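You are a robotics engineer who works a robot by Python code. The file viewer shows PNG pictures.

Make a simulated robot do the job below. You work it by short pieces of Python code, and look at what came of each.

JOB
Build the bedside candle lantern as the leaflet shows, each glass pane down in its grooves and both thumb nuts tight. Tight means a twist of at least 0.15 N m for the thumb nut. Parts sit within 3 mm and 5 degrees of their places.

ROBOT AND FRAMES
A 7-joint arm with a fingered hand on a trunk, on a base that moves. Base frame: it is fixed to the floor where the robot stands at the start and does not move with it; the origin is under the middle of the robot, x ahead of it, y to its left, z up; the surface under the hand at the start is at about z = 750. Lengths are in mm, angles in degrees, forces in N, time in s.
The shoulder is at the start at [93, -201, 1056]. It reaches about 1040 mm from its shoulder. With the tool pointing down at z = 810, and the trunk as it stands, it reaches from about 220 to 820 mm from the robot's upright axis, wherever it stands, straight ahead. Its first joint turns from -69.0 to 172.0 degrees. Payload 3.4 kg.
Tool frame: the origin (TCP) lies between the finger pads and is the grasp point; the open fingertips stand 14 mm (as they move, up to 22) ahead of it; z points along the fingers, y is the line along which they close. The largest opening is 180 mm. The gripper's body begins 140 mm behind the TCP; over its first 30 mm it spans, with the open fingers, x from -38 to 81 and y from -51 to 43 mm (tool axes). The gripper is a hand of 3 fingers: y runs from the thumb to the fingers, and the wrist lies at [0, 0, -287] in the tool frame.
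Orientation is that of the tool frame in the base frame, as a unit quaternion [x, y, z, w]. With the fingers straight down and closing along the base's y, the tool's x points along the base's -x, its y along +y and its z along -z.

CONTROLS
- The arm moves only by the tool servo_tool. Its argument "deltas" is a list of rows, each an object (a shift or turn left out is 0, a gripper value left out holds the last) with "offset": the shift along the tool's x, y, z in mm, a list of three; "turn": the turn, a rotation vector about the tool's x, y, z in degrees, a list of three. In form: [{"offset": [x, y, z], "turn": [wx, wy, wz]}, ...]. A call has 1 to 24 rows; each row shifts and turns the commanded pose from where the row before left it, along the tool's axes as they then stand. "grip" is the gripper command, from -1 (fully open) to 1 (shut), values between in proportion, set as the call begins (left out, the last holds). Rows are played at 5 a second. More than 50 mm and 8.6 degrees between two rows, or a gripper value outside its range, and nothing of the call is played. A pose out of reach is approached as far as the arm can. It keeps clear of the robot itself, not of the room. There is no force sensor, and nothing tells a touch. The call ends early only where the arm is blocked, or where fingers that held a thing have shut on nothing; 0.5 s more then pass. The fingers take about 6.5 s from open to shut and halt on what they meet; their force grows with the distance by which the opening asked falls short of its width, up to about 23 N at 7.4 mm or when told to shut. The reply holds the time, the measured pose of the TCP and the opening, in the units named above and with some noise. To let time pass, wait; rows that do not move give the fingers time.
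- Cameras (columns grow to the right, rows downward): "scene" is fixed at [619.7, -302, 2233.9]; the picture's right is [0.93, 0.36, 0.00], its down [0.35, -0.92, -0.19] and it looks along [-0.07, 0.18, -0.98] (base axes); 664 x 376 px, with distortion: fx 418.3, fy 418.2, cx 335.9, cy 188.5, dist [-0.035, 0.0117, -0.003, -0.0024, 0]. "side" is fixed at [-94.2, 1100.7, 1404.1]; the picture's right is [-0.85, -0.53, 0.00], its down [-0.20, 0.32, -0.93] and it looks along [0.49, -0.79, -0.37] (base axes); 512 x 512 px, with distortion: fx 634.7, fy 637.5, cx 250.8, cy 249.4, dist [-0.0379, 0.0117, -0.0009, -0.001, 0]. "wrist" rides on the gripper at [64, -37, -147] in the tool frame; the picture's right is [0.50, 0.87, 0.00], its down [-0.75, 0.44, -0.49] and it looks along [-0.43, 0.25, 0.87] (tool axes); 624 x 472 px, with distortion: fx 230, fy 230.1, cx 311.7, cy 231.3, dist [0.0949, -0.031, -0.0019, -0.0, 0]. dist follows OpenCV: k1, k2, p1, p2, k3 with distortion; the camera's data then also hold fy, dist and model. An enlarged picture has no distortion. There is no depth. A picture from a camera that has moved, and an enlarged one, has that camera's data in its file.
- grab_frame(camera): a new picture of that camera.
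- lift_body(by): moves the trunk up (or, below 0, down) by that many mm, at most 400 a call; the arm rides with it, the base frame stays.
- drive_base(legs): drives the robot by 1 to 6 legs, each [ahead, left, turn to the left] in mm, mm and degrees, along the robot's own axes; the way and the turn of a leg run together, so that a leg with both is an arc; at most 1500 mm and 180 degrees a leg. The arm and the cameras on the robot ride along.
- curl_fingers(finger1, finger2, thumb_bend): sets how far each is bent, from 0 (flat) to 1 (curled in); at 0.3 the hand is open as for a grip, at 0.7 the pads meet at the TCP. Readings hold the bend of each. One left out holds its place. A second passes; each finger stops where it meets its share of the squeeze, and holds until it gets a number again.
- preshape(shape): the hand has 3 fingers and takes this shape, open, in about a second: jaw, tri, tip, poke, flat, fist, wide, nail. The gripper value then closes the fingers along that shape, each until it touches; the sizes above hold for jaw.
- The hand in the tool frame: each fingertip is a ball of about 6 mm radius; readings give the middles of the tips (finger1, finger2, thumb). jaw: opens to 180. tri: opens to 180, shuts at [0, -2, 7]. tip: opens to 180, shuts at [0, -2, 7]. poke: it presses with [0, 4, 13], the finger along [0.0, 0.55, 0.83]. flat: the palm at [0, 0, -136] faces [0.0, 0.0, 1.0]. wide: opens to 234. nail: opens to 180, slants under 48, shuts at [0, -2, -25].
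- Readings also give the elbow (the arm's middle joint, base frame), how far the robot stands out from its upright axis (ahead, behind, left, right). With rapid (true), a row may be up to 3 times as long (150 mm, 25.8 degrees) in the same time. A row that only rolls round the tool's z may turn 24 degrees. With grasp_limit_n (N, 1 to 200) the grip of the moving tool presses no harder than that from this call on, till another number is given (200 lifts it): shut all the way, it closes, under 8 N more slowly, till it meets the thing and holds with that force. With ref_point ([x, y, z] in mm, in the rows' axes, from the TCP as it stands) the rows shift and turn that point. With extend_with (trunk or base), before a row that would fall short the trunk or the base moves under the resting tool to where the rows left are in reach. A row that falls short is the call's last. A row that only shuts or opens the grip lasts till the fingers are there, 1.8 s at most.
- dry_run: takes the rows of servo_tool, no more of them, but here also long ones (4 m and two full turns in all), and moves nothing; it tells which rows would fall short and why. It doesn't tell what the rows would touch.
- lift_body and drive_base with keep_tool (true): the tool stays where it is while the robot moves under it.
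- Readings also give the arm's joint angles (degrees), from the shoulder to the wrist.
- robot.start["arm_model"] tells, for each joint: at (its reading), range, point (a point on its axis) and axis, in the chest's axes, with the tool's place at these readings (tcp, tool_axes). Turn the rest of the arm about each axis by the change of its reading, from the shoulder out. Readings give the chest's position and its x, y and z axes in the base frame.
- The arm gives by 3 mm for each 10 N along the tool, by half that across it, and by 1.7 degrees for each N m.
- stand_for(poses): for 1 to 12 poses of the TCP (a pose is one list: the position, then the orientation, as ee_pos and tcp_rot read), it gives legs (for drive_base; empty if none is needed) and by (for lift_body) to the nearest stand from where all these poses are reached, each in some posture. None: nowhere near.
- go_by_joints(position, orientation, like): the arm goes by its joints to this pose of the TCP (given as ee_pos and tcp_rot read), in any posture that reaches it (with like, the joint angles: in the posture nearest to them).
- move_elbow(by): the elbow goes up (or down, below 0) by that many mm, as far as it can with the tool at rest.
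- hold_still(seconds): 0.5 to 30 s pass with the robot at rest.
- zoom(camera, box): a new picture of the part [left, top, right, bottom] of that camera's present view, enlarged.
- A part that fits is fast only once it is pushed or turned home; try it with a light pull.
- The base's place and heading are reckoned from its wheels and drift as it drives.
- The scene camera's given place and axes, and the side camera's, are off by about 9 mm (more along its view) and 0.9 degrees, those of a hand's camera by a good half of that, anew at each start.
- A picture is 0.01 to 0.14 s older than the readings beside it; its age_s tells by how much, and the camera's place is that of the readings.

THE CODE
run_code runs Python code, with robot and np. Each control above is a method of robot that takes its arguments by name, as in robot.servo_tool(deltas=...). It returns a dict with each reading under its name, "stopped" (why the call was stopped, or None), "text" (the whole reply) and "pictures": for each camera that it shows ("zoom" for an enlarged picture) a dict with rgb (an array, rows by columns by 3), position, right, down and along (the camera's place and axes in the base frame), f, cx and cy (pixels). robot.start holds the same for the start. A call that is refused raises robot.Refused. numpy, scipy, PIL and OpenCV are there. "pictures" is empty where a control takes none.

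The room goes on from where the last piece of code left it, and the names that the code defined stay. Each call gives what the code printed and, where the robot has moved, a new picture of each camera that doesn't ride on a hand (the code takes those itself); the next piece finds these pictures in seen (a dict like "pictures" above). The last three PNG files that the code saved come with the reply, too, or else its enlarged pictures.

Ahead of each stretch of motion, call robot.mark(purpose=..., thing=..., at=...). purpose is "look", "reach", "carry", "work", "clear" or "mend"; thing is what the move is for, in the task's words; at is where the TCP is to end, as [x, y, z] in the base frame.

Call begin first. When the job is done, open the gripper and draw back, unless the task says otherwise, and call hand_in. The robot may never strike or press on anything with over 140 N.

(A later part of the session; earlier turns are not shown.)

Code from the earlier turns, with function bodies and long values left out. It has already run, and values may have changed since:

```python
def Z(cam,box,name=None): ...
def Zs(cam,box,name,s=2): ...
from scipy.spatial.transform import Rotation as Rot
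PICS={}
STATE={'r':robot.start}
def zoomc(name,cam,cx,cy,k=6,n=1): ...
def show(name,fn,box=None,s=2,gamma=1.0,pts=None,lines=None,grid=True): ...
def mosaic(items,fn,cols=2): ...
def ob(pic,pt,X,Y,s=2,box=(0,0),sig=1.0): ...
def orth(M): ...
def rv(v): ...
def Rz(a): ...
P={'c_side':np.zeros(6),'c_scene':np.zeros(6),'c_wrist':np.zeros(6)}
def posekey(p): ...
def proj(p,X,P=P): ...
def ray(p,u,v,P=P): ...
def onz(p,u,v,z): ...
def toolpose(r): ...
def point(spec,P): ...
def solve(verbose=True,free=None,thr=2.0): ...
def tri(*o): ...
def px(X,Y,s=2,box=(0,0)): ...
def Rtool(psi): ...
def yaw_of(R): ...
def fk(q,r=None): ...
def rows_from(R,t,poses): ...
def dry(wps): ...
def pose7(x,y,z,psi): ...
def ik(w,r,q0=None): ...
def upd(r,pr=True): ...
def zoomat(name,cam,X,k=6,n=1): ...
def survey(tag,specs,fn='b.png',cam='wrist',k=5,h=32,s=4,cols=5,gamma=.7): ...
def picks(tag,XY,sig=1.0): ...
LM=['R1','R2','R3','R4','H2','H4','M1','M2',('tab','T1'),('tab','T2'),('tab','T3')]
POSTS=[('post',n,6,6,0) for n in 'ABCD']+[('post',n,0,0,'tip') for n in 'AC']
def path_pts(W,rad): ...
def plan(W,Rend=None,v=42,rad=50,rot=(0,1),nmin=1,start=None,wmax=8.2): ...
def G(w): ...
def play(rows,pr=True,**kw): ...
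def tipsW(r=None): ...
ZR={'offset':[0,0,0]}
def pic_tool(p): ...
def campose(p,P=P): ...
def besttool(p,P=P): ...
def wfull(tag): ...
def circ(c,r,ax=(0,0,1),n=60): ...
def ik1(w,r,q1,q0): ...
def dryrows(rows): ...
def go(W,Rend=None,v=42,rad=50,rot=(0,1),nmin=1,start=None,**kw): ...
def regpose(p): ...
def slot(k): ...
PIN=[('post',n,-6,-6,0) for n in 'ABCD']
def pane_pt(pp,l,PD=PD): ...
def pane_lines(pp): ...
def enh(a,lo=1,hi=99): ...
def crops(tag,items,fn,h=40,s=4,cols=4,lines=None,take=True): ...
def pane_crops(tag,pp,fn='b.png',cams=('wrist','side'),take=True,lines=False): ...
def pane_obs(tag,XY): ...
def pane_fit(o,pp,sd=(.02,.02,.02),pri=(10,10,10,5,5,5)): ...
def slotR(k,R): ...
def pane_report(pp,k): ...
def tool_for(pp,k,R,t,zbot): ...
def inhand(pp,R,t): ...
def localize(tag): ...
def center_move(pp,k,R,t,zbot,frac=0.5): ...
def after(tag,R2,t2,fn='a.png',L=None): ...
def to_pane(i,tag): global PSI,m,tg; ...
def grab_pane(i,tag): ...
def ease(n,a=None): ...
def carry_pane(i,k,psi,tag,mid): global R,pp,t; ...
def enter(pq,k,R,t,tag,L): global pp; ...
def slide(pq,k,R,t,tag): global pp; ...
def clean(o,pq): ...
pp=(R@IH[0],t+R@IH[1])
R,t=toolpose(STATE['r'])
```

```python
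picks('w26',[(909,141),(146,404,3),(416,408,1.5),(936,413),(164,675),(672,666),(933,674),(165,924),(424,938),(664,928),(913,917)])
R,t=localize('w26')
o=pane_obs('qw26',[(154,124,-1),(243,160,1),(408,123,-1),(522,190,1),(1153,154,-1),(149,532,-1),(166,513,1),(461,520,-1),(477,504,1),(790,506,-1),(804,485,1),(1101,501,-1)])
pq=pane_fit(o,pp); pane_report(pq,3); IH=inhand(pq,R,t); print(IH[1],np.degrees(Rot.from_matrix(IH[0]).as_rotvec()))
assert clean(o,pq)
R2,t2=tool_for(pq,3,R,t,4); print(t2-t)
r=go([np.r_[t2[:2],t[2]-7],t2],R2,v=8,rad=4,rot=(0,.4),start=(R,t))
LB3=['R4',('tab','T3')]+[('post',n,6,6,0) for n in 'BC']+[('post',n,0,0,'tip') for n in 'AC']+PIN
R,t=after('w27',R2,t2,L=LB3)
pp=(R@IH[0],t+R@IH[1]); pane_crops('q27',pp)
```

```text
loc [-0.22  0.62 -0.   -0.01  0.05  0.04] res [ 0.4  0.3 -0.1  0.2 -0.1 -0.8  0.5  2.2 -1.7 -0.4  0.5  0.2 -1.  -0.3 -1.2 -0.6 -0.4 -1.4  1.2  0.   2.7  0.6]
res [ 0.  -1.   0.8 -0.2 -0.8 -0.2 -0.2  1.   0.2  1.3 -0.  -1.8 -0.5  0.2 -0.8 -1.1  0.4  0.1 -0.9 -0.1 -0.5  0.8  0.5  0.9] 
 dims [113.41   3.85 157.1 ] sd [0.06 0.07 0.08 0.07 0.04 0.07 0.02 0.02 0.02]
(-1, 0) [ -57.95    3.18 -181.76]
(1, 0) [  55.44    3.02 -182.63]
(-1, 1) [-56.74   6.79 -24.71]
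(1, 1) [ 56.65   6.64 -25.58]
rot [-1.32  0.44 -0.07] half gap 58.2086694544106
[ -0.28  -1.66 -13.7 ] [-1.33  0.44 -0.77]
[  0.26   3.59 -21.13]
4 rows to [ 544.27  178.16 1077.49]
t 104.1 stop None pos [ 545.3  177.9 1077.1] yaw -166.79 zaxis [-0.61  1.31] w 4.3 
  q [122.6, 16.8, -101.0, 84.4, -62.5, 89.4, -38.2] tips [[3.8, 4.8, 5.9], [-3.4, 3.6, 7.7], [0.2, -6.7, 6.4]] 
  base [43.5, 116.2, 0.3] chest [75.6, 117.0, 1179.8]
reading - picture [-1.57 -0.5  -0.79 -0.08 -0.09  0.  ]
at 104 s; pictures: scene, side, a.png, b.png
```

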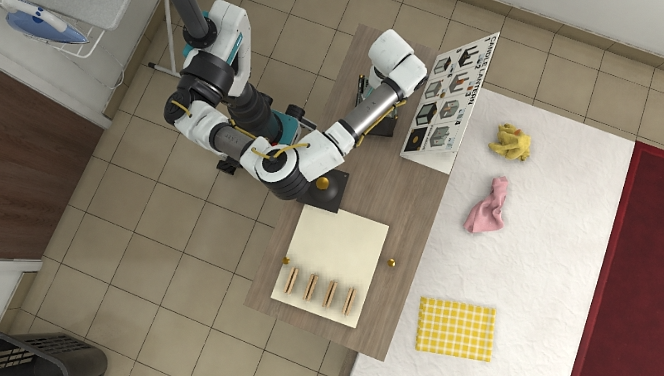

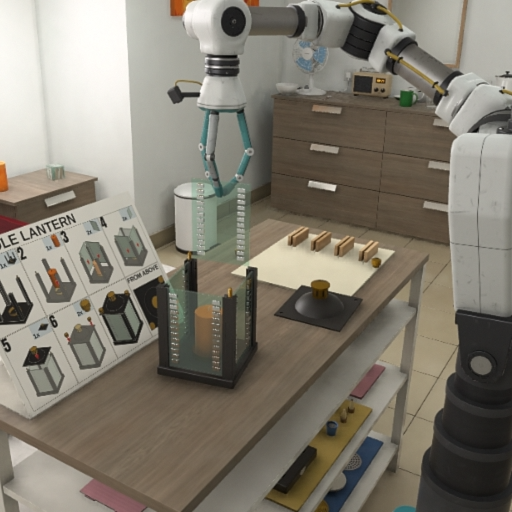

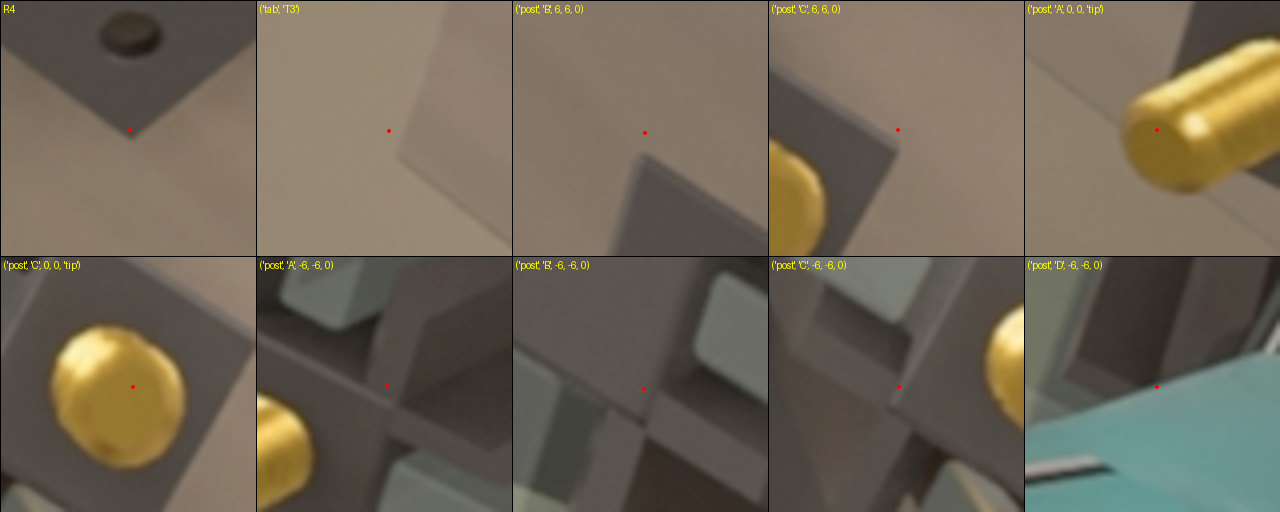

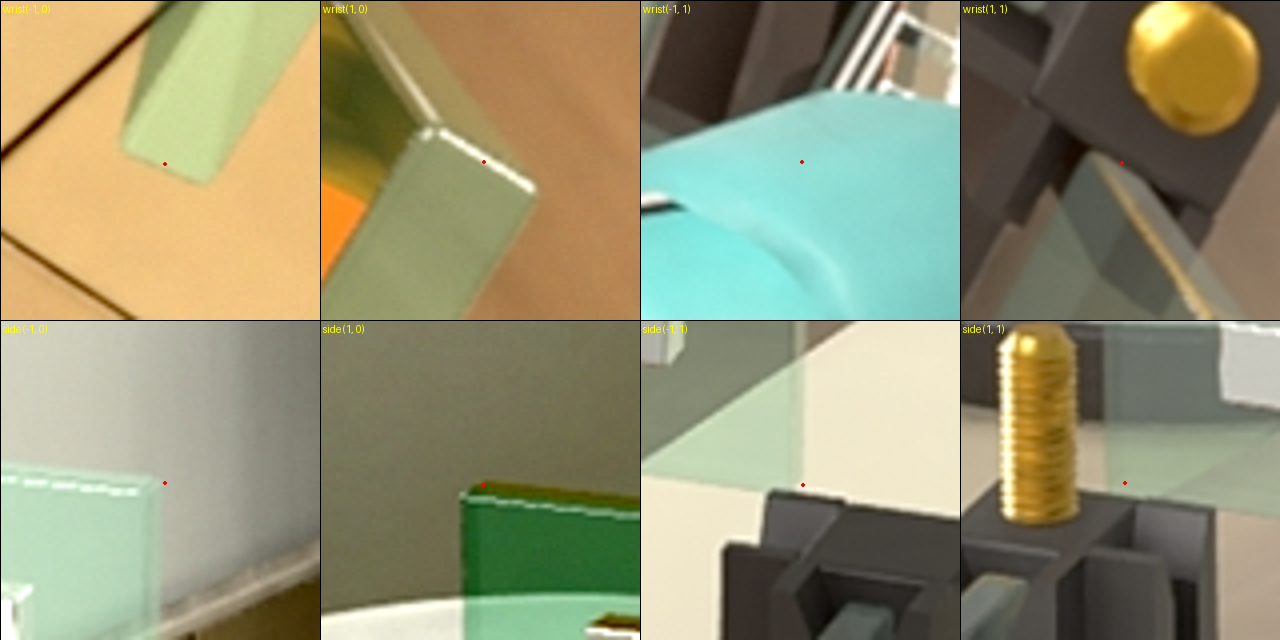

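```python
picks('w27',[(131,139),(395,156,1.5),(640,151),(900,150),(1156,147),(131,407),(393,406),(646,427),(889,406)])
R,t=localize('w27'); print(t-t2)
o=pane_obs('q27',[(119,150,-1),(209,186,1),(427,123,-1),(543,190,1),(1090,148,-1),(143,493,-1),(160,477,1),(463,495,-1),(479,480,1)])
pq=pane_fit(o,pp); pane_report(pq,3); IH=inhand(pq,R,t); print(IH[1],np.degrees(Rot.from_matrix(IH[0]).as_rotvec()))
assert clean(o,pq)
enter(pq,3,R,t,'28',LB3)
```

```text
loc [-1.87  0.29 -0.63 -0.04 -0.04  0.04] res [ 0.2  0.1  0.1 -0.5  1.   2.4 -1.4 -0.3  0.7  0.8 -0.3 -0.1 -1.1 -0.1 -0.9 -2.9  1.8 -0. ]
[ 0.73  0.53 -0.23]
res [-0.2 -0.9  0.4 -0.1 -0.2 -0.3 -0.1  0.9  0.   0.   0.3 -1.  -0.   0.  -0.9 -0.4  0.5  0.6] 
 dims [113.4    3.85 157.1 ] sd [0.06 0.07 0.1  0.09 0.06 0.07 0.02 0.02 0.02]
(-1, 0) [ -55.78   -0.69 -160.99]
(1, 0) [  57.62    0.03 -160.96]
(-1, 1) [-55.82  -1.08  -3.89]
(1, 1) [57.58 -0.35 -3.86]
rot [ 0.14 -0.01  0.37] half gap 58.2086694544106
[ -0.18  -1.69 -13.81] [-1.34  0.31 -0.78]
t 105.2 stop None pos [ 544.1  177.1 1066.4] yaw -166.33 zaxis [-0.46  0.98] w 4.6 
  q [122.0, 16.8, -101.3, 85.3, -63.4, 88.8, -38.0] tips [[3.8, 4.8, 5.9], [-2.9, 3.4, 6.4], [0.2, -6.7, 6.4]] 
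  base [43.5, 116.2, 0.3] chest [75.6, 117.1, 1179.8]
reading - picture [ 0.37 -0.96  0.1   0.   -0.12 -0.03]
at 105 s; pictures: scene, side, a.png, b.png
```

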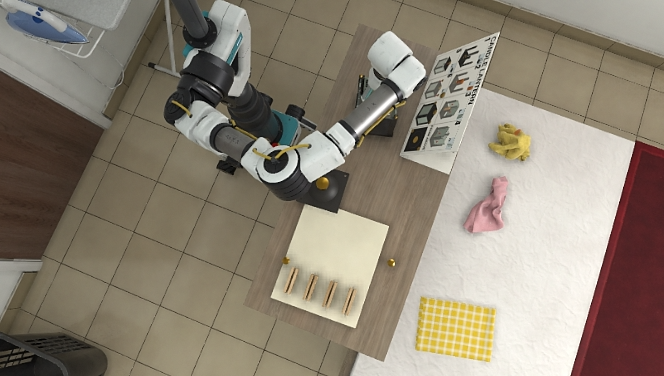

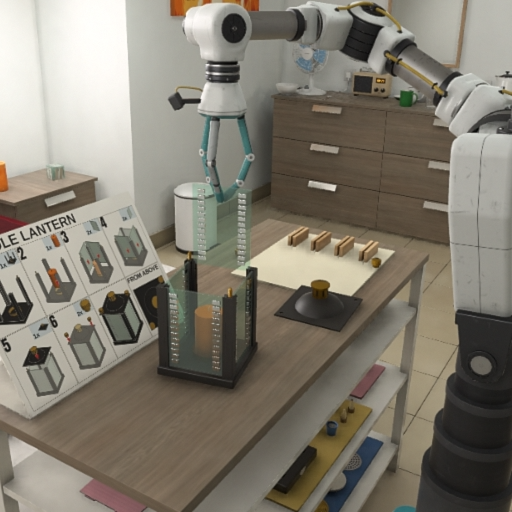

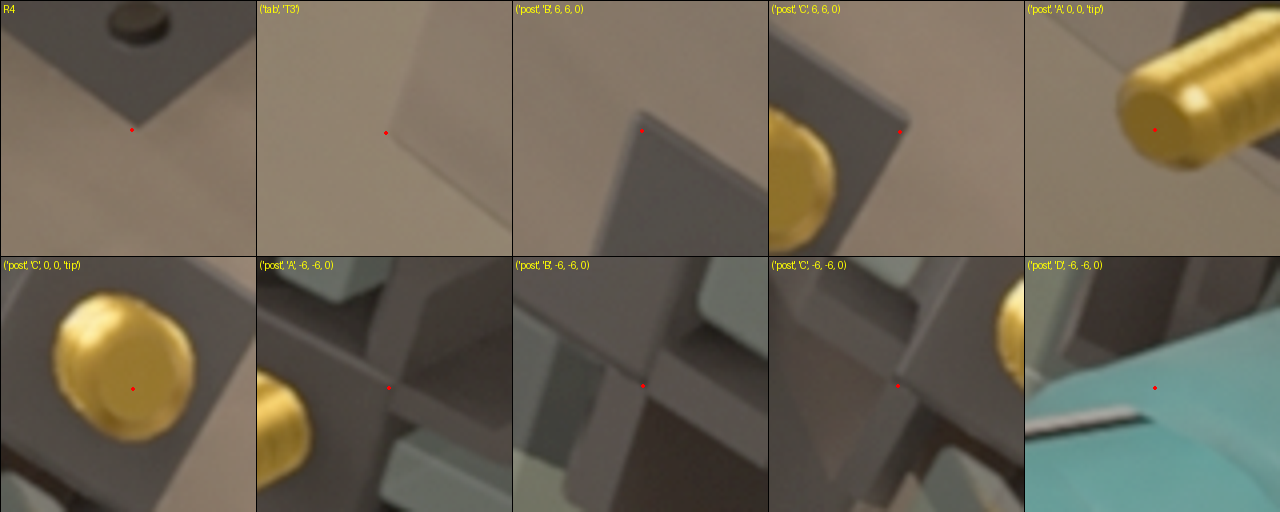

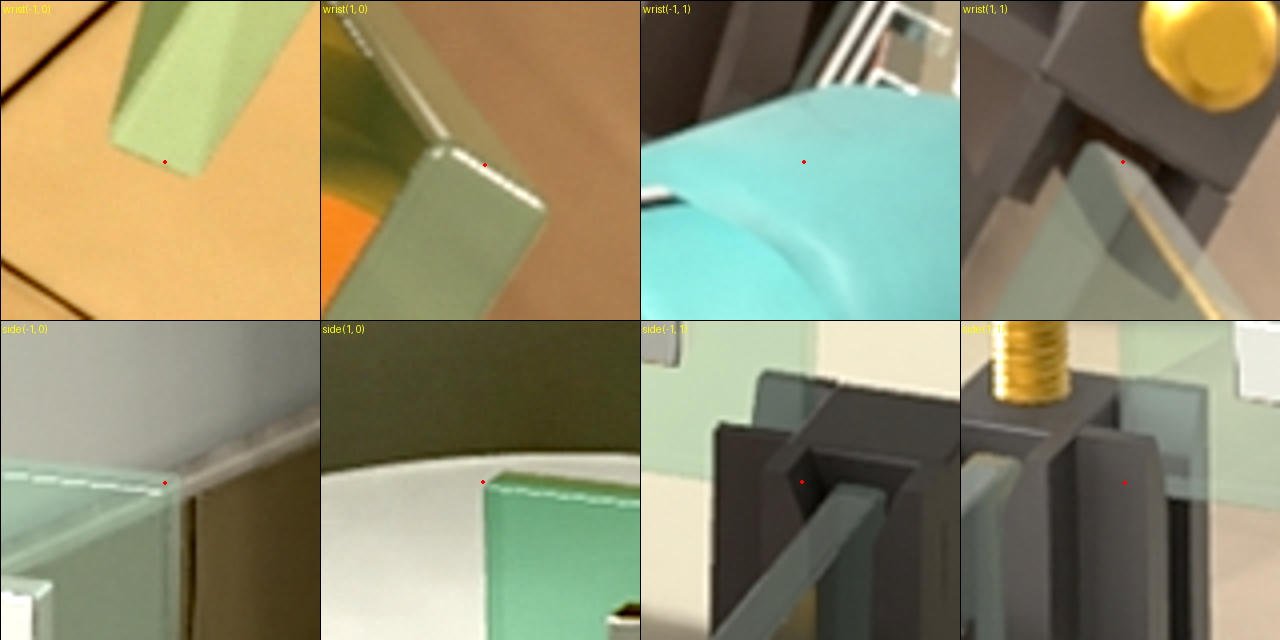

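```python
picks('w28',[(138,128),(386,134,1.5),(637,107),(913,120),(1153,122),(137,378),(389,381),(646,385),(894,376)])
R,t=localize('w28')
o=pane_obs('q28',[(106,139,-1),(195,178,1),(440,142,-1),(552,208,1),(1094,138,-1),(166,494,-1),(181,476,1),(485,487,-1),(501,471,1)])
pq=pane_fit(o,pp); pane_report(pq,3); IH=inhand(pq,R,t); print(IH[1],np.degrees(Rot.from_matrix(IH[0]).as_rotvec()))
assert clean(o,pq)
slide(pq,3,R,t,'29')
```

```text
loc [ 0.03 -0.41  0.13 -0.05 -0.01  0.04] res [ 0.1  0.4  0.  -0.5  0.7  2.3 -2.2  0.1  0.4  0.6  0.1 -0.3 -0.2  0.2 -1.  -3.1  1.9 -0.3]
res [-0.3  0.7  0.4  0.8 -0.5 -0.7  0.4  1.   0.2 -0.2 -1.1 -0.3 -0.7  1.3 -0.7 -0.3  0.7  0.8] 
 dims [113.4    3.85 157.1 ] sd [0.06 0.07 0.1  0.09 0.06 0.07 0.02 0.02 0.02]
(-1, 0) [ -57.3    -0.13 -150.38]
(1, 0) [  56.1     0.45 -150.61]
(-1, 1) [-56.99   0.15   6.72]
(1, 1) [56.41  0.74  6.49]
rot [-0.1   0.11  0.3 ] half gap 58.2086694544106
[ -0.22  -1.8  -14.16] [-1.14  0.45 -0.37]
[   0.51    0.33 -152.1 ]
13 rows to [544.27 177.98 914.33]
t 108.1 stop None pos [545.3 177.5 913.5] yaw -166.34 zaxis [-0.76  1.52] w 4.6 
  q [110.4, 17.1, -107.6, 90.9, -73.9, 76.3, -34.2] tips [[3.8, 4.8, 5.9], [-2.9, 3.4, 6.4], [0.2, -6.7, 7.1]] 
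  base [43.5, 116.2, 0.3] chest [74.7, 115.6, 1180.5]
reading - picture [ 1.6  -0.22  0.28  0.16 -0.08 -0.08]
at 108 s; pictures: scene, side, a.png, b.png
```

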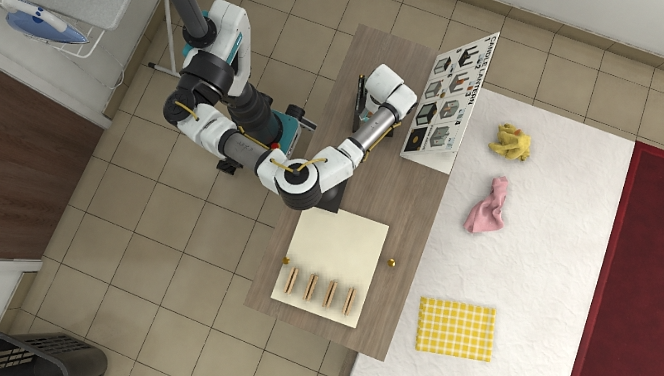

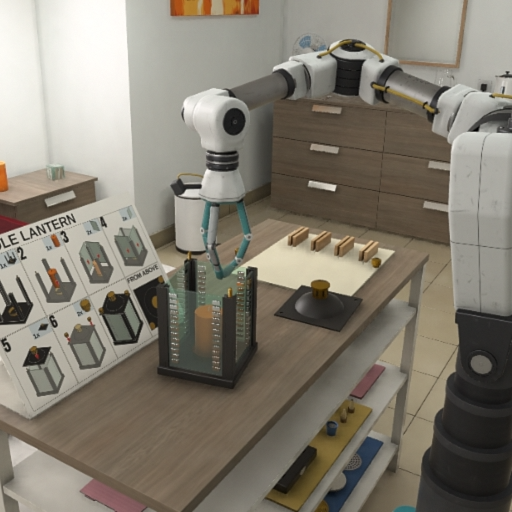

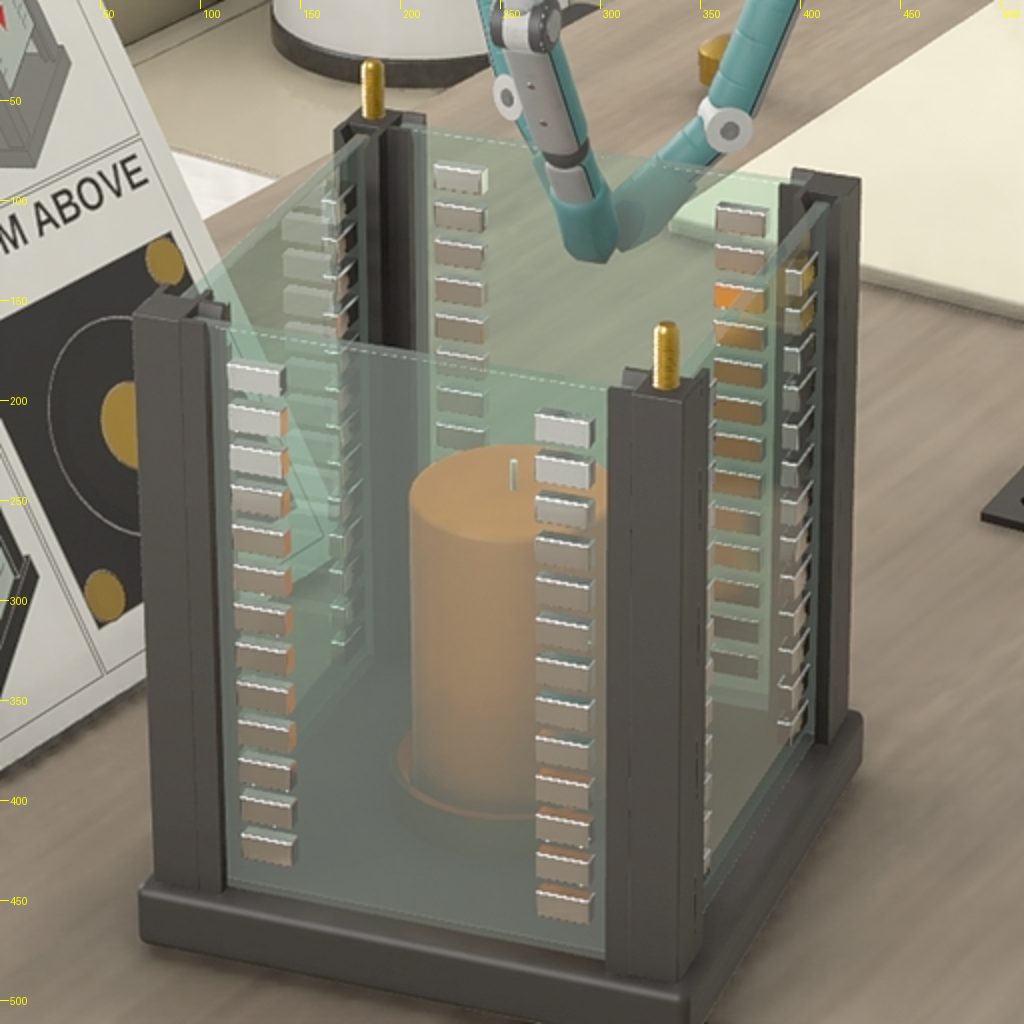

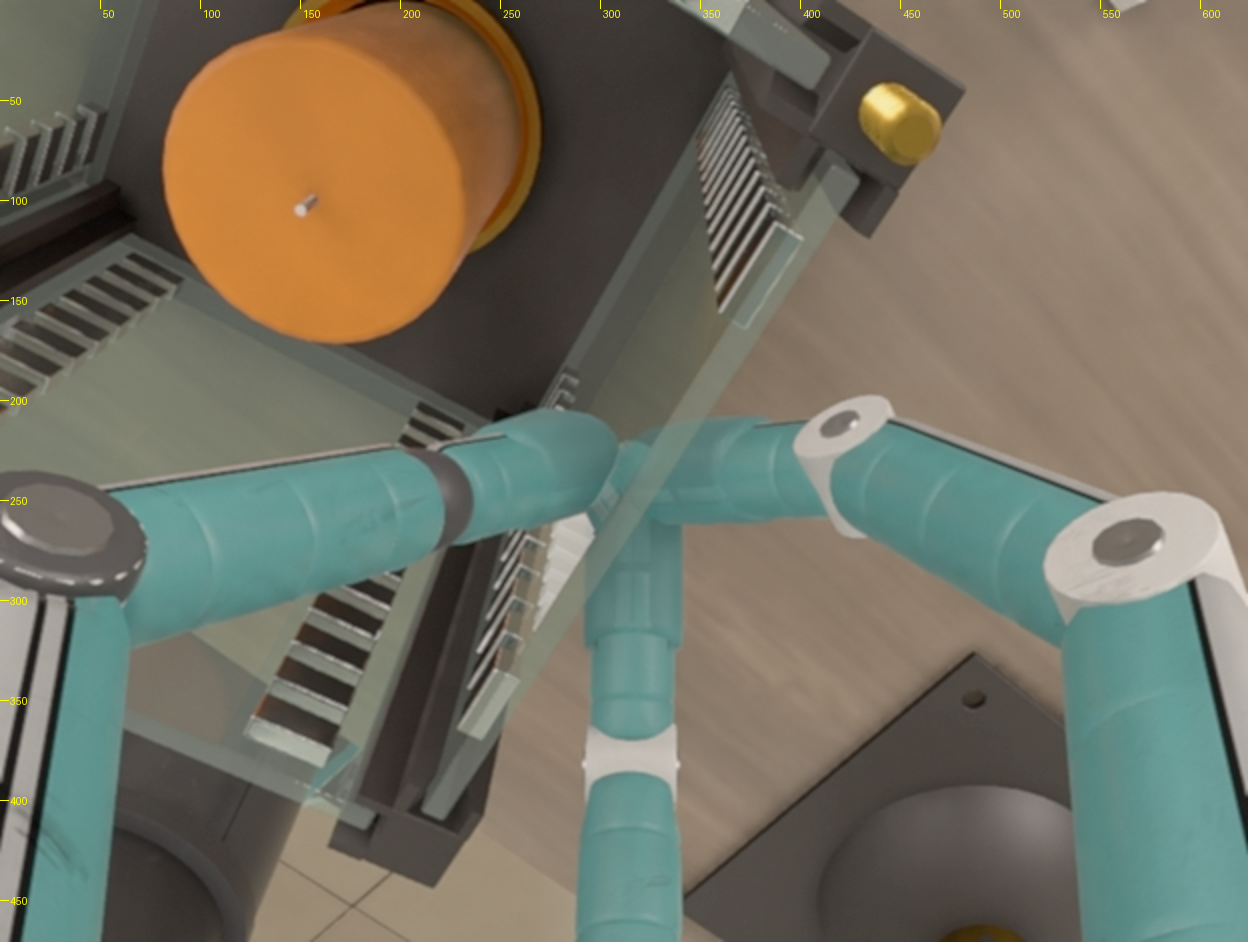

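```python
C4=np.array([P[k] for k in('R1','R2','R3','R4')]); rc=C4.mean(0)
ex=(P['R2']-P['R1']+P['R3']-P['R4'])/2; ey=(P['R1']-P['R4']+P['R2']-P['R3'])/2; print('side',np.linalg.norm(ex),np.linalg.norm(ey))
RR=orth(np.array([ex/np.linalg.norm(ex),ey/np.linalg.norm(ey),np.cross(ex,ey)/np.linalg.norm(np.cross(ex,ey))]).T)
print(rc,np.degrees(Rot.from_matrix(RR).as_rotvec()),RR.T@(P['H2']-rc),RR.T@(P['H4']-rc))
kn,e=tri(('sR',*px(514,352)),('tR',*px(279,307)),('w0roof',*px(673,595))); print(kn,e,RR.T@(kn-rc))
n=RR[:,2]
L=[proj('sR',circ(rc+n*z,r_,n)) for z,r_ in[(55.5,21.3),(52.5,21.3),(52.5,17.3),(29,17.3),(0,53)]]
show('sR','a.png',box=[110,130,400,370],s=4,gamma=.7,lines=L)
zoomc('sN1','side',376,262,6,3); zoomc('sN2','side',240,252,6,3); zoomc('tN1','scene',287,260,6,3); zoomc('tN2','scene',391,263,6,3)
N1,e1=tri(('sP',*px(896,795)),('tP',*px(262,89)),('w6p',*px(703,760))); N2,e2=tri(('sT2',*px(692,95)),('tmat',367.5,296)); print(N1,e1,N2,e2,P['M1'],P['M2'],P['ztab'])
mosaic([('sN1',dict(box=[206,206,306,306],s=6,gamma=.7)),('sN2',dict(box=[206,206,306,306],s=6,gamma=.7))],'b.png')
```

```text
side 152.76593076025904 152.9300169668135
[452.31 -77.16 759.31] [-3.54 -0.12  4.73] [64.39 64.13  0.3 ] [-64.17 -64.29   0.1 ]
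[451.74 -73.63 814.74] [0.17 0.05 0.13] [-0.3   0.14 55.55]
[ 432.31 -365.34  775.95] [0.19 0.33 0.14] [ 771.74 -238.34  770.4 ] [0.08 0.08] [ 721.12 -119.97  758.21] [ 429.98 -501.5   758.17] [750.71]
at 108 s; pictures: a.png, b.png
```

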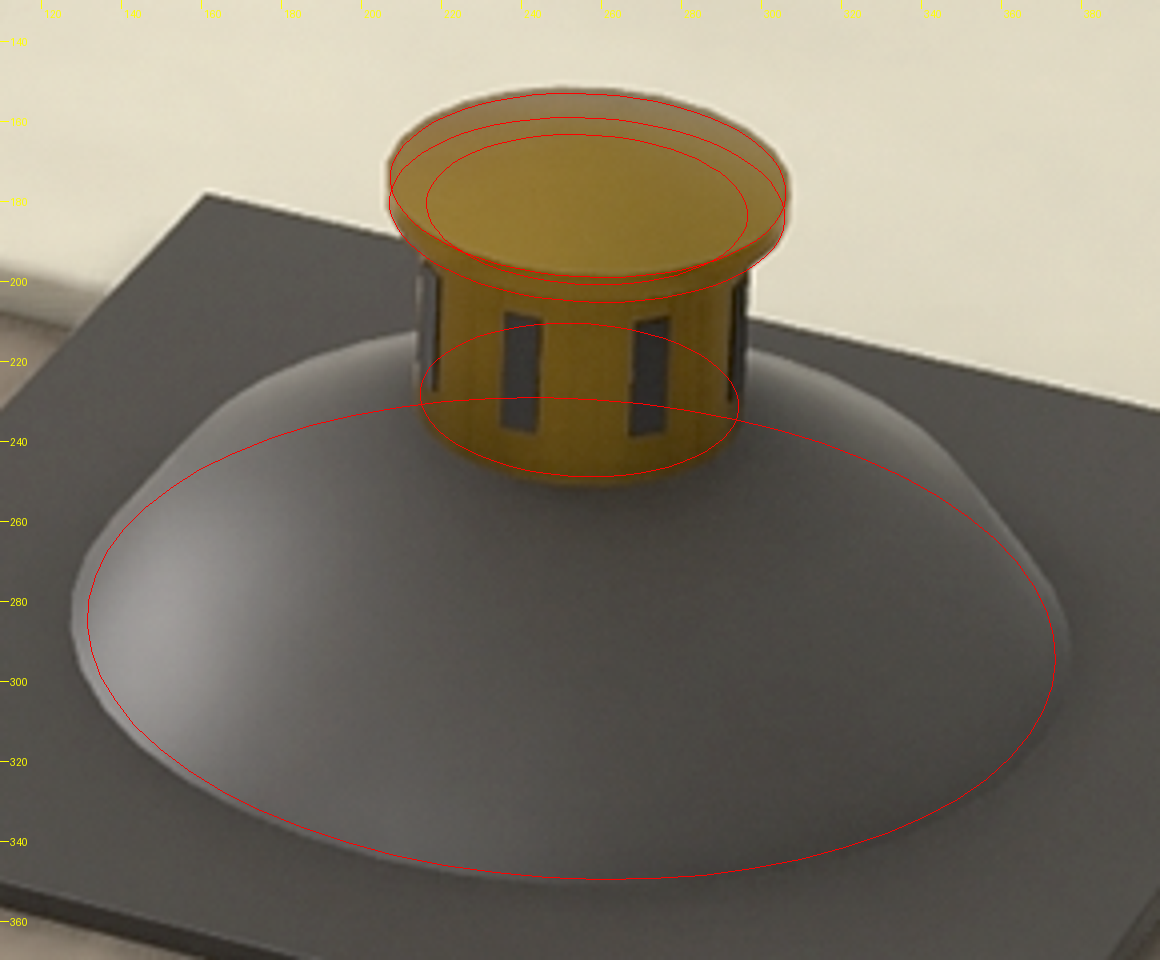

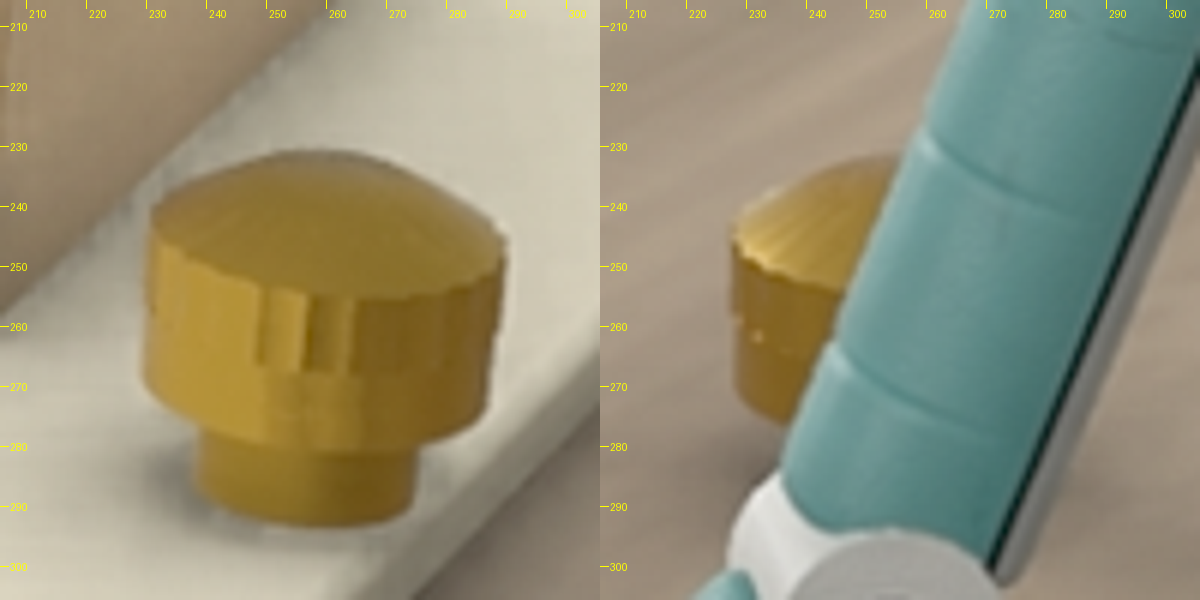

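```python
R,t=toolpose(STATE['r'])
robot.mark(purpose="clear",thing="glass pane 4",at=[float(t[0]),float(t[1]),985.])
r=play([ZR],grip=G(38))
Dt=Rot.align_vectors([n],[[0,0,1]])[0].as_matrix()
Rg=Dt@Rtool(174.6); tgp=rc+n*46
robot.mark(purpose="reach",thing="roof",at=[float(x) for x in tgp])
R,t=toolpose(STATE['r'])
r=go([[t[0],t[1],990],tgp+n*100+[10,30,0],tgp+n*44],Rg,v=42,rad=[35,50],rot=(.2,.9),grip=G(62))
wfull('w30'); show('w30','a.png'); survey('w30',LM+POSTS,h=40,cols=4)
zoomat('t30','scene',np.r_[P['base'][:2],860],5.3,3); show('t30','c.png',gamma=.7)
```

```text
t 109.6 stop None pos [544.9 177.5 914. ] yaw -166.34 zaxis [-0.76  1.52] w 37.3 
  q [110.5, 17.1, -107.6, 90.8, -73.8, 76.3, -34.2] tips [[22.1, 12.5, 7.0], [-22.0, 12.6, 7.8], [0.3, -25.6, 6.5]] 
  base [43.5, 116.2, 0.3] chest [74.4, 115.5, 1180.5]
12 rows to [451.89 -71.62 849.13]
t 112.5 stop None pos [451.5 -74.  849.3] yaw 174.93 zaxis [ 0.41 -3.68] w 61.3 
  q [116.4, 52.0, -121.3, 121.8, -88.2, 74.7, -18.9] tips [[31.4, 18.6, 7.3], [-32.5, 18.9, 6.8], [0.0, -36.8, 7.5]] 
  base [43.5, 116.2, 0.3] chest [75.1, 112.5, 1176.0]
reading - picture [ 0.34 -3.04 -1.1   0.1  -0.26  0.06]
at 112 s; pictures: scene, side, a.png, b.png, c.png
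```

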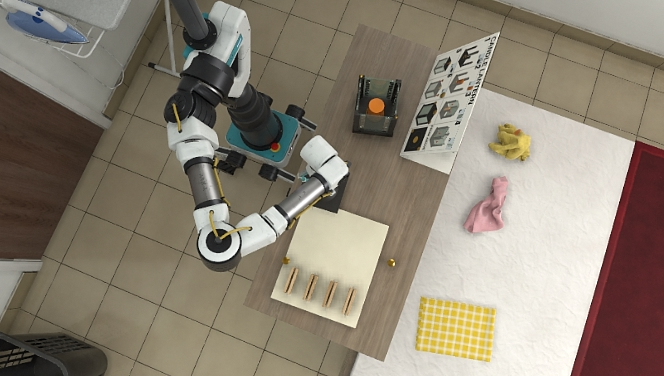

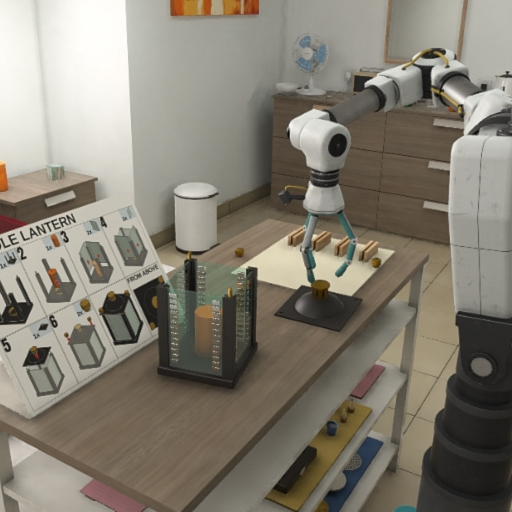

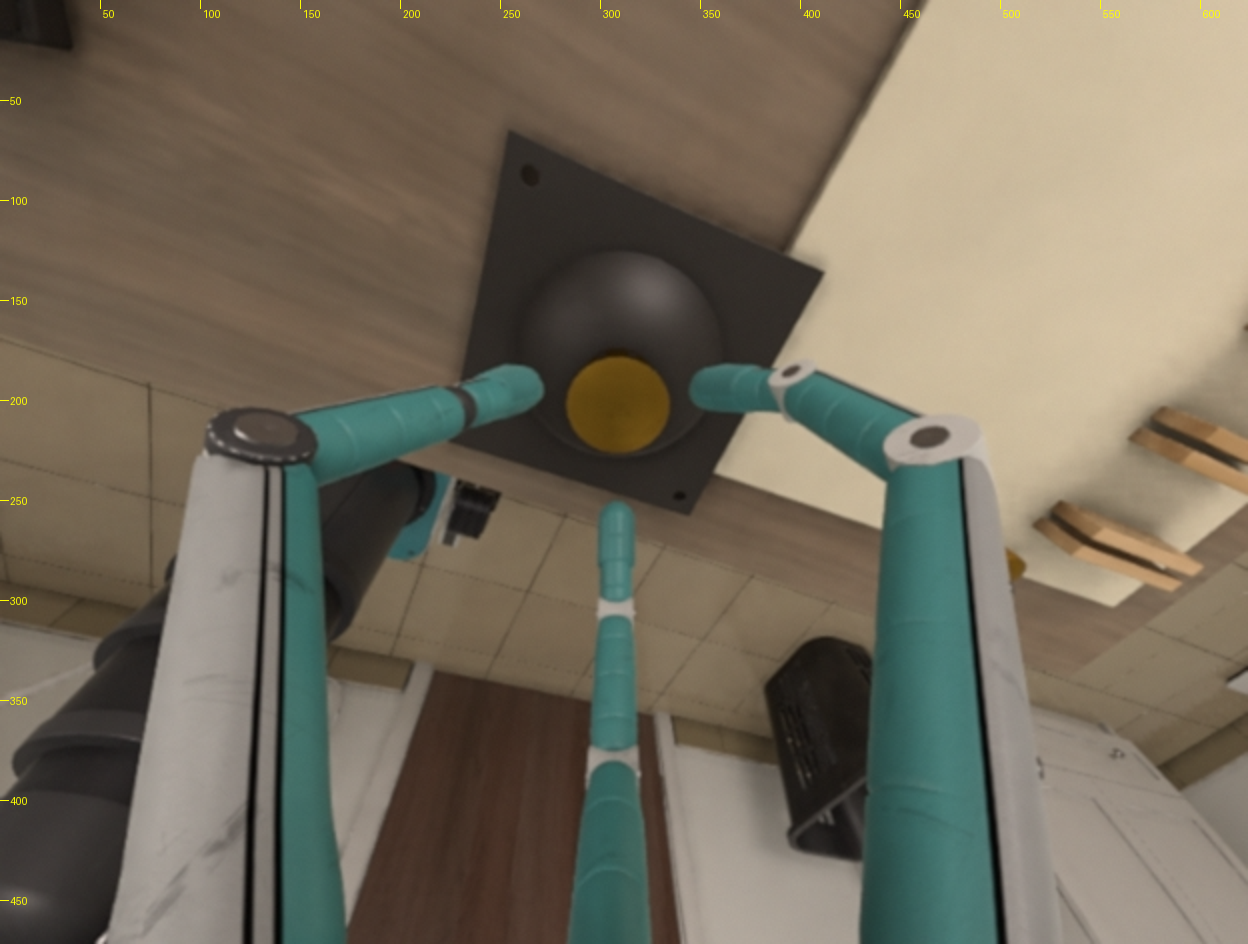

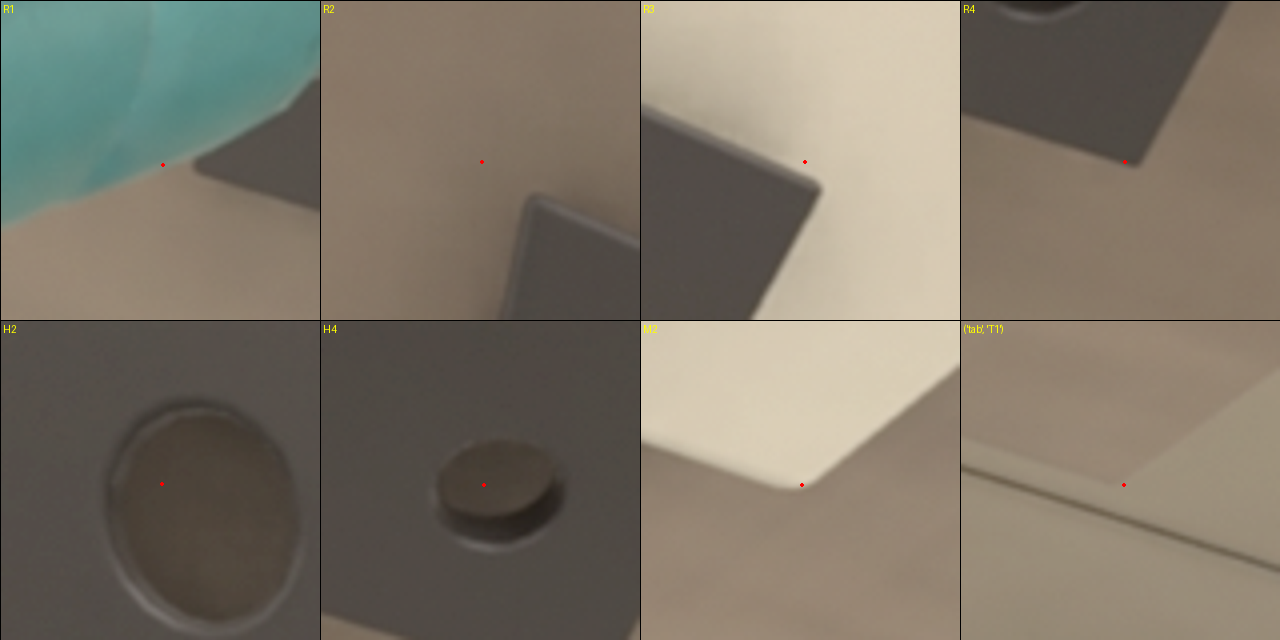

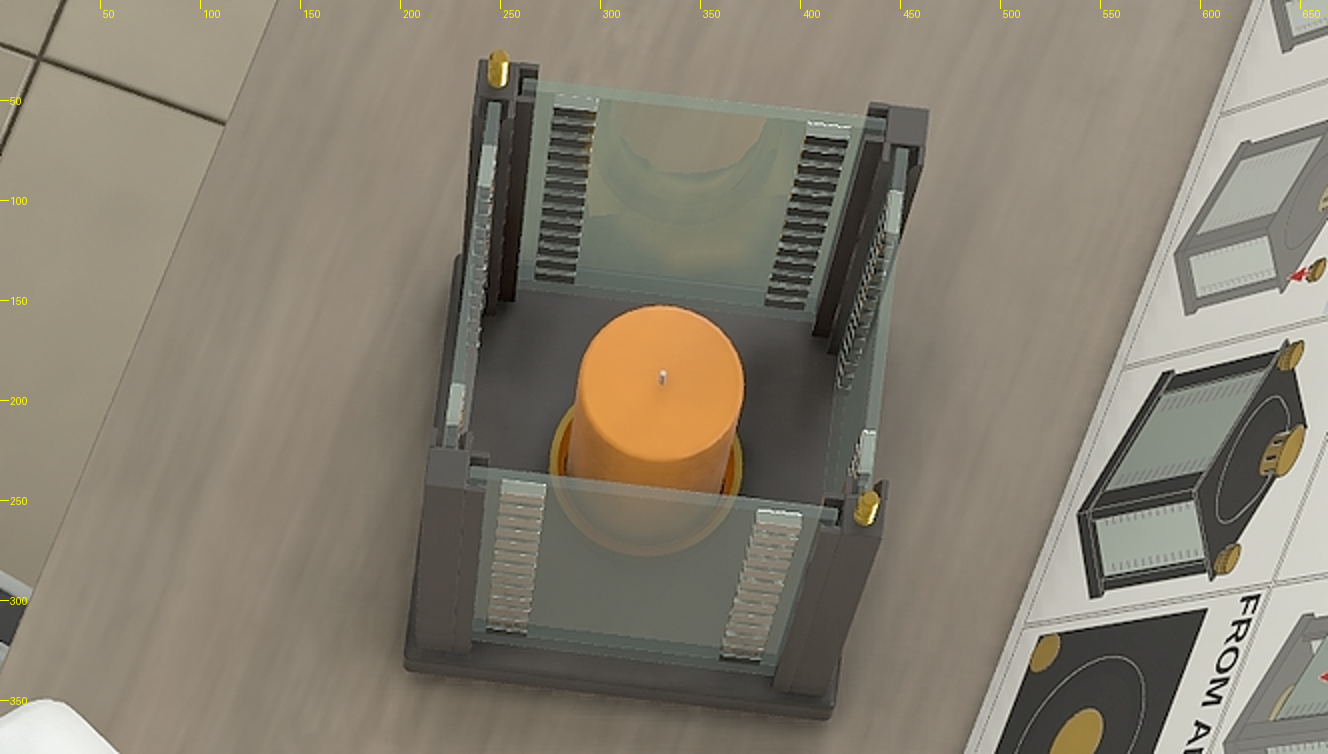

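```python
picks('w30',[(190,169),(533,197),(824,188),(1140,169),(203,515,1.5),(498,493),(799,495,4),(1118,487,1.5)])
SD=solve(thr=3.5)
for k in P:
    if k[0] in 'cbz' or k==posekey(PICS['w30']): print(k,P[k],SD[k])
C4=np.array([P[k] for k in('R1','R2','R3','R4')]); rc=C4.mean(0)
ex=(P['R2']-P['R1']+P['R3']-P['R4'])/2; ey=(P['R1']-P['R4']+P['R2']-P['R3'])/2; print('side',np.linalg.norm(ex),np.linalg.norm(ey))
RR=orth(np.array([ex/np.linalg.norm(ex),ey/np.linalg.norm(ey),np.cross(ex,ey)/np.linalg.norm(np.cross(ex,ey))]).T); n=RR[:,2]
RL={k:RR.T@(P[k]-rc) for k in('R1','R2','R3','R4','H2','H4')}; print(RL)
R,t=besttool('w30'); print(RR.T@(t-rc))
Dt=Rot.align_vectors([n],[[0,0,1]])[0].as_matrix(); Rg=Dt@Rtool(174.8); tgp=rc+n*46.5
assert np.linalg.norm((RR.T@(t-rc))[:2])<6
r=go([tgp+n*28,tgp],Rg,v=14,rad=8,rot=(0,.4),start=(R,t))
r=play([ZR],grip=1,grasp_limit_n=20)
wfull('w31'); show('w31','a.png',gamma=.7); zoomat('s31','side',tgp-[0,0,15],5,3); show('s31','b.png',gamma=.7)
```

```text
rms 0.7127748930081821
c_side [-2.57 -0.03 12.89  0.32  0.43 -1.  ] [1.62 1.31 1.89 0.04 0.07 0.05]
c_scene [ 7.57 -1.71  6.26 -0.73 -1.38 -0.42] [2.28 1.98 1.95 0.08 0.09 0.07]
c_wrist [ 1.97 -1.89 -1.29  0.02  0.32 -0.23] [0.52 0.69 1.02 0.04 0.05 0.07]
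ztab [751.18] [1.24]
base [528.   241.05  14.37] [0.49 0.49 0.08]
bdim [ 64.07 930.4   16.17] [0.09 1.15 0.11]
n_517.6_-30.3_995.6 [ 0.78  0.19  0.46  0.05 -0.12  0.12] [0.62 0.62 0.4  0.07 0.12 0.05]
side 152.55997809858258 152.69478872556158
{'R1': array([-76.29,  76.39,   0.02]), 'R2': array([76.26, 76.3 , -0.02]), 'R3': array([ 76.3 , -76.33,   0.02]), 'R4': array([-76.27, -76.36,  -0.02]), 'H2': array([64.27, 64.04,  0.37]), 'H4': array([-64.09, -64.16,   0.1 ])}
[-0.09  0.79 91.39]
5 rows to [452.29 -74.32 806.1 ]
t 113.8 stop None pos [452.5 -77.  806.3] yaw 174.48 zaxis [ 0.16 -3.79] w 61.3 
  q [111.5, 51.4, -122.8, 120.4, -93.1, 71.3, -17.6] tips [[31.4, 18.6, 7.3], [-32.5, 18.9, 6.8], [0.0, -36.8, 7.5]] 
  base [43.5, 116.2, 0.3] chest [75.1, 112.5, 1176.0]
t 115.5 stop None pos [452.5 -77.  805.9] yaw 174.59 zaxis [ 0.17 -3.79] w 33.1 
  q [111.5, 51.4, -122.8, 120.4, -93.1, 71.3, -17.6] tips [[19.0, 11.4, 7.0], [-17.8, 10.9, 6.9], [-0.1, -21.3, 6.4]] 
  base [43.5, 116.2, 0.3] chest [75.2, 112.5, 1176.0]
reading - picture [ 0.67 -1.79 -0.14 -0.1  -0.05  0.14]
at 116 s; pictures: scene, side, a.png, b.png
```

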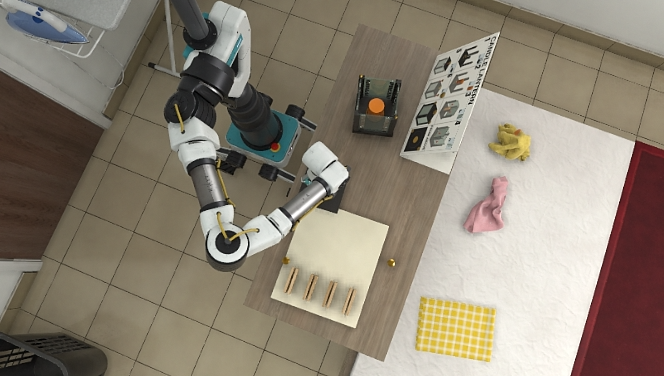

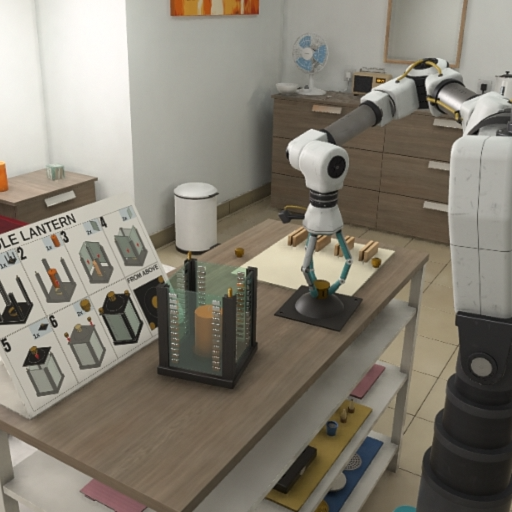

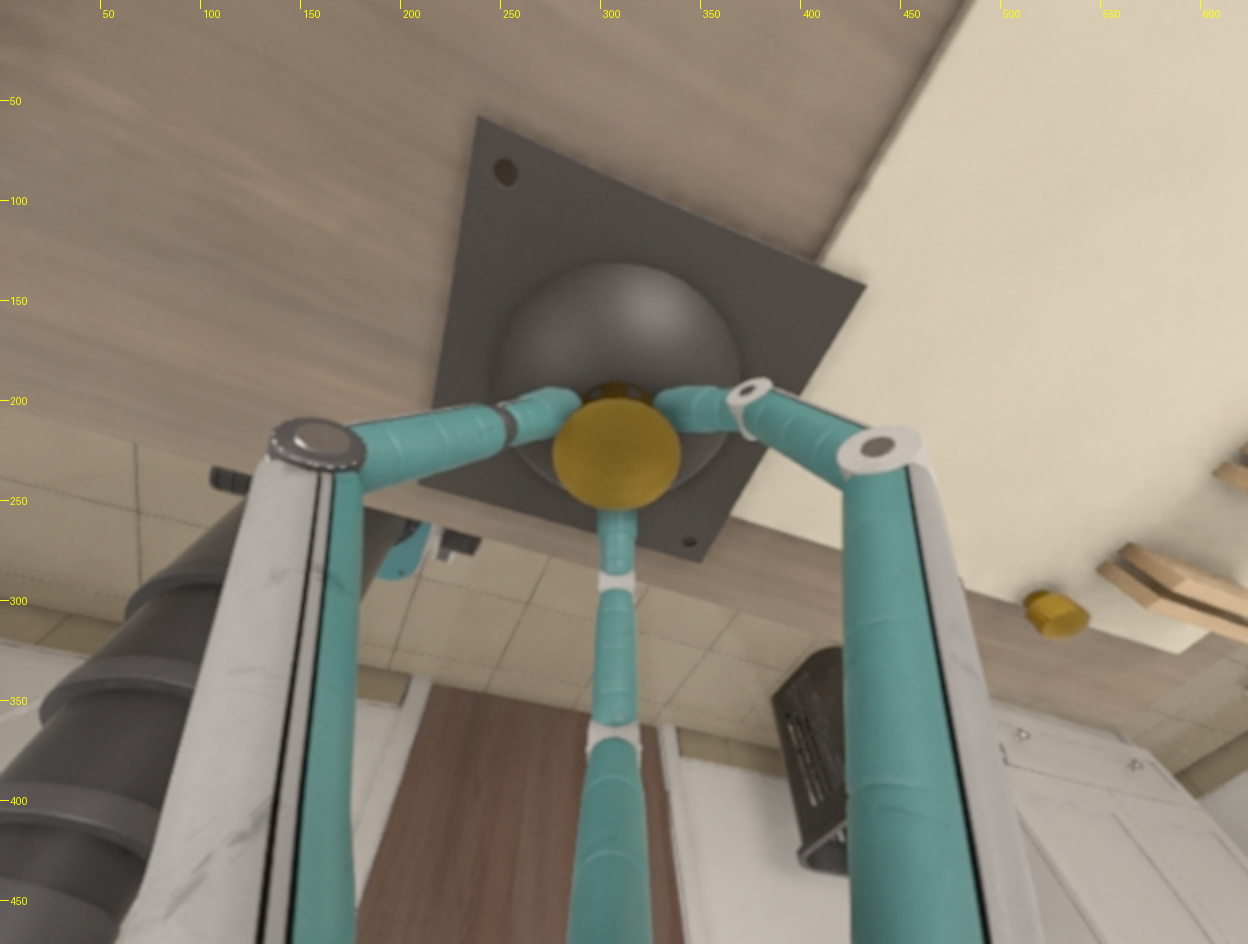

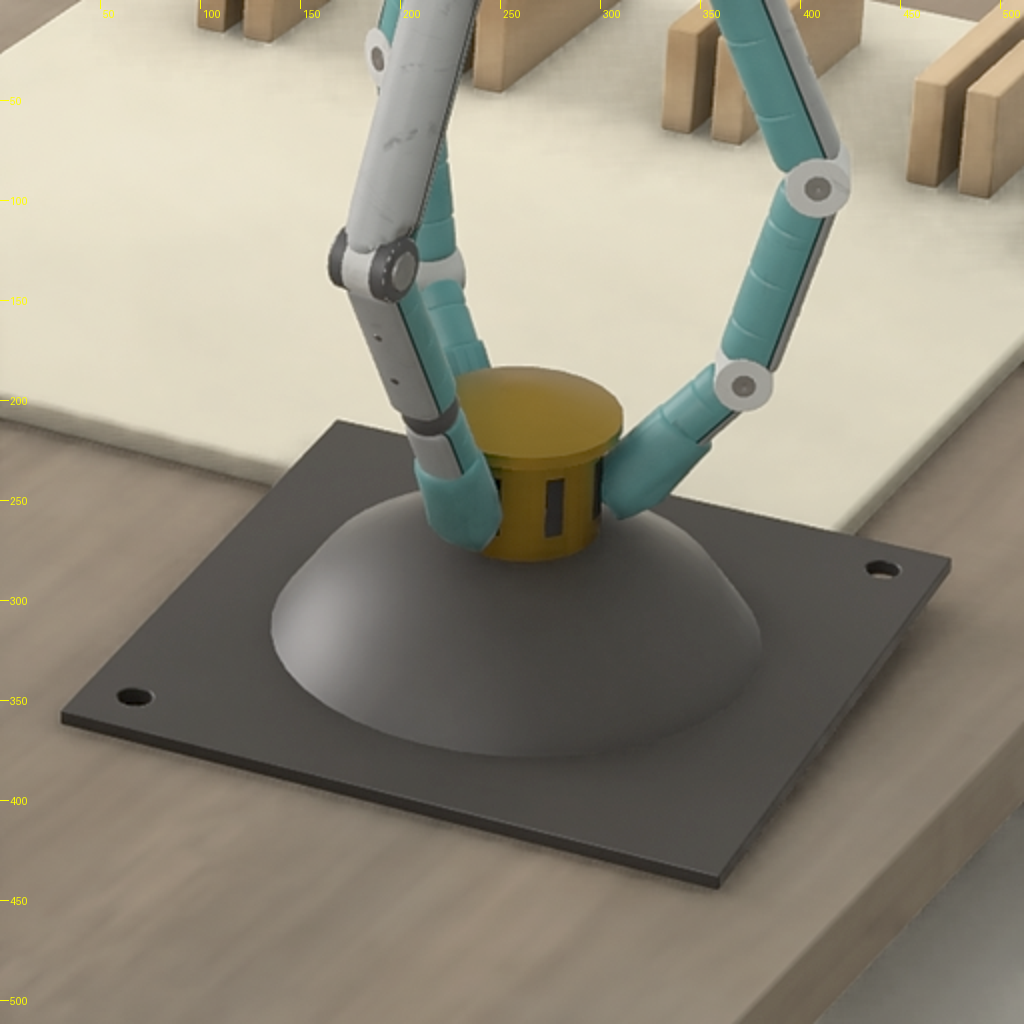

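```python
b=P['base']; ZT=P['bdim'][1]
RIH=(Rg.T@RR,Rg.T@(rc-tgp))
Rroof=Rz(b[2]+90); R2=Rroof@RIH[0].T; t2=np.r_[b[:2],ZT+3.5]-R2@RIH[1]; print(yaw_of(R2),t2)
robot.mark(purpose="carry",thing="roof",at=[float(x) for x in t2])
t2=t2+[0,0,28]
r=go([[tgp[0]+2,tgp[1]+10,1022],t2+[0,0,16],t2],R2,v=36,rad=[100,16],rot=(.08,.92),start=(Rg,tgp))
wfull('w32'); show('w32','a.png',gamma=.7); R,t=besttool('w32')
rp=(R@RIH[0],t+R@RIH[1])
def roof_pt(rp,k): return rp[1]+rp[0]@RL[k]
def roof_crops(tag,rp,fn='b.png'):
    crops(tag,[(c,k,roof_pt(rp,k)) for c in('wrist','side','scene') for k in RL],fn,h=36,s=3,cols=6)
roof_crops('q32',rp)
zoomat('s32','side',np.r_[b[:2],950],4.3,3); show('s32','c.png',gamma=.7)
```

```text
-85.54466635177567 [528.   241.05 980.4 ]
19 rows to [ 528.    241.05 1008.4 ]
t 119.8 stop None pos [ 531.1  239.4 1008.1] yaw -85.70 zaxis [ 0.08 -0.08] w 33.0 
  q [115.5, 8.4, -99.6, 83.2, -69.1, 86.5, -111.9] tips [[17.2, 11.1, 7.3], [-17.8, 10.9, 6.9], [-0.1, -21.3, 6.4]] 
  base [43.5, 116.2, 0.3] chest [75.7, 116.1, 1178.9]
reading - picture [ 0.57 -1.64  0.27 -0.02 -0.13 -0.06]
at 120 s; pictures: scene, side, a.png, b.png, c.png
```

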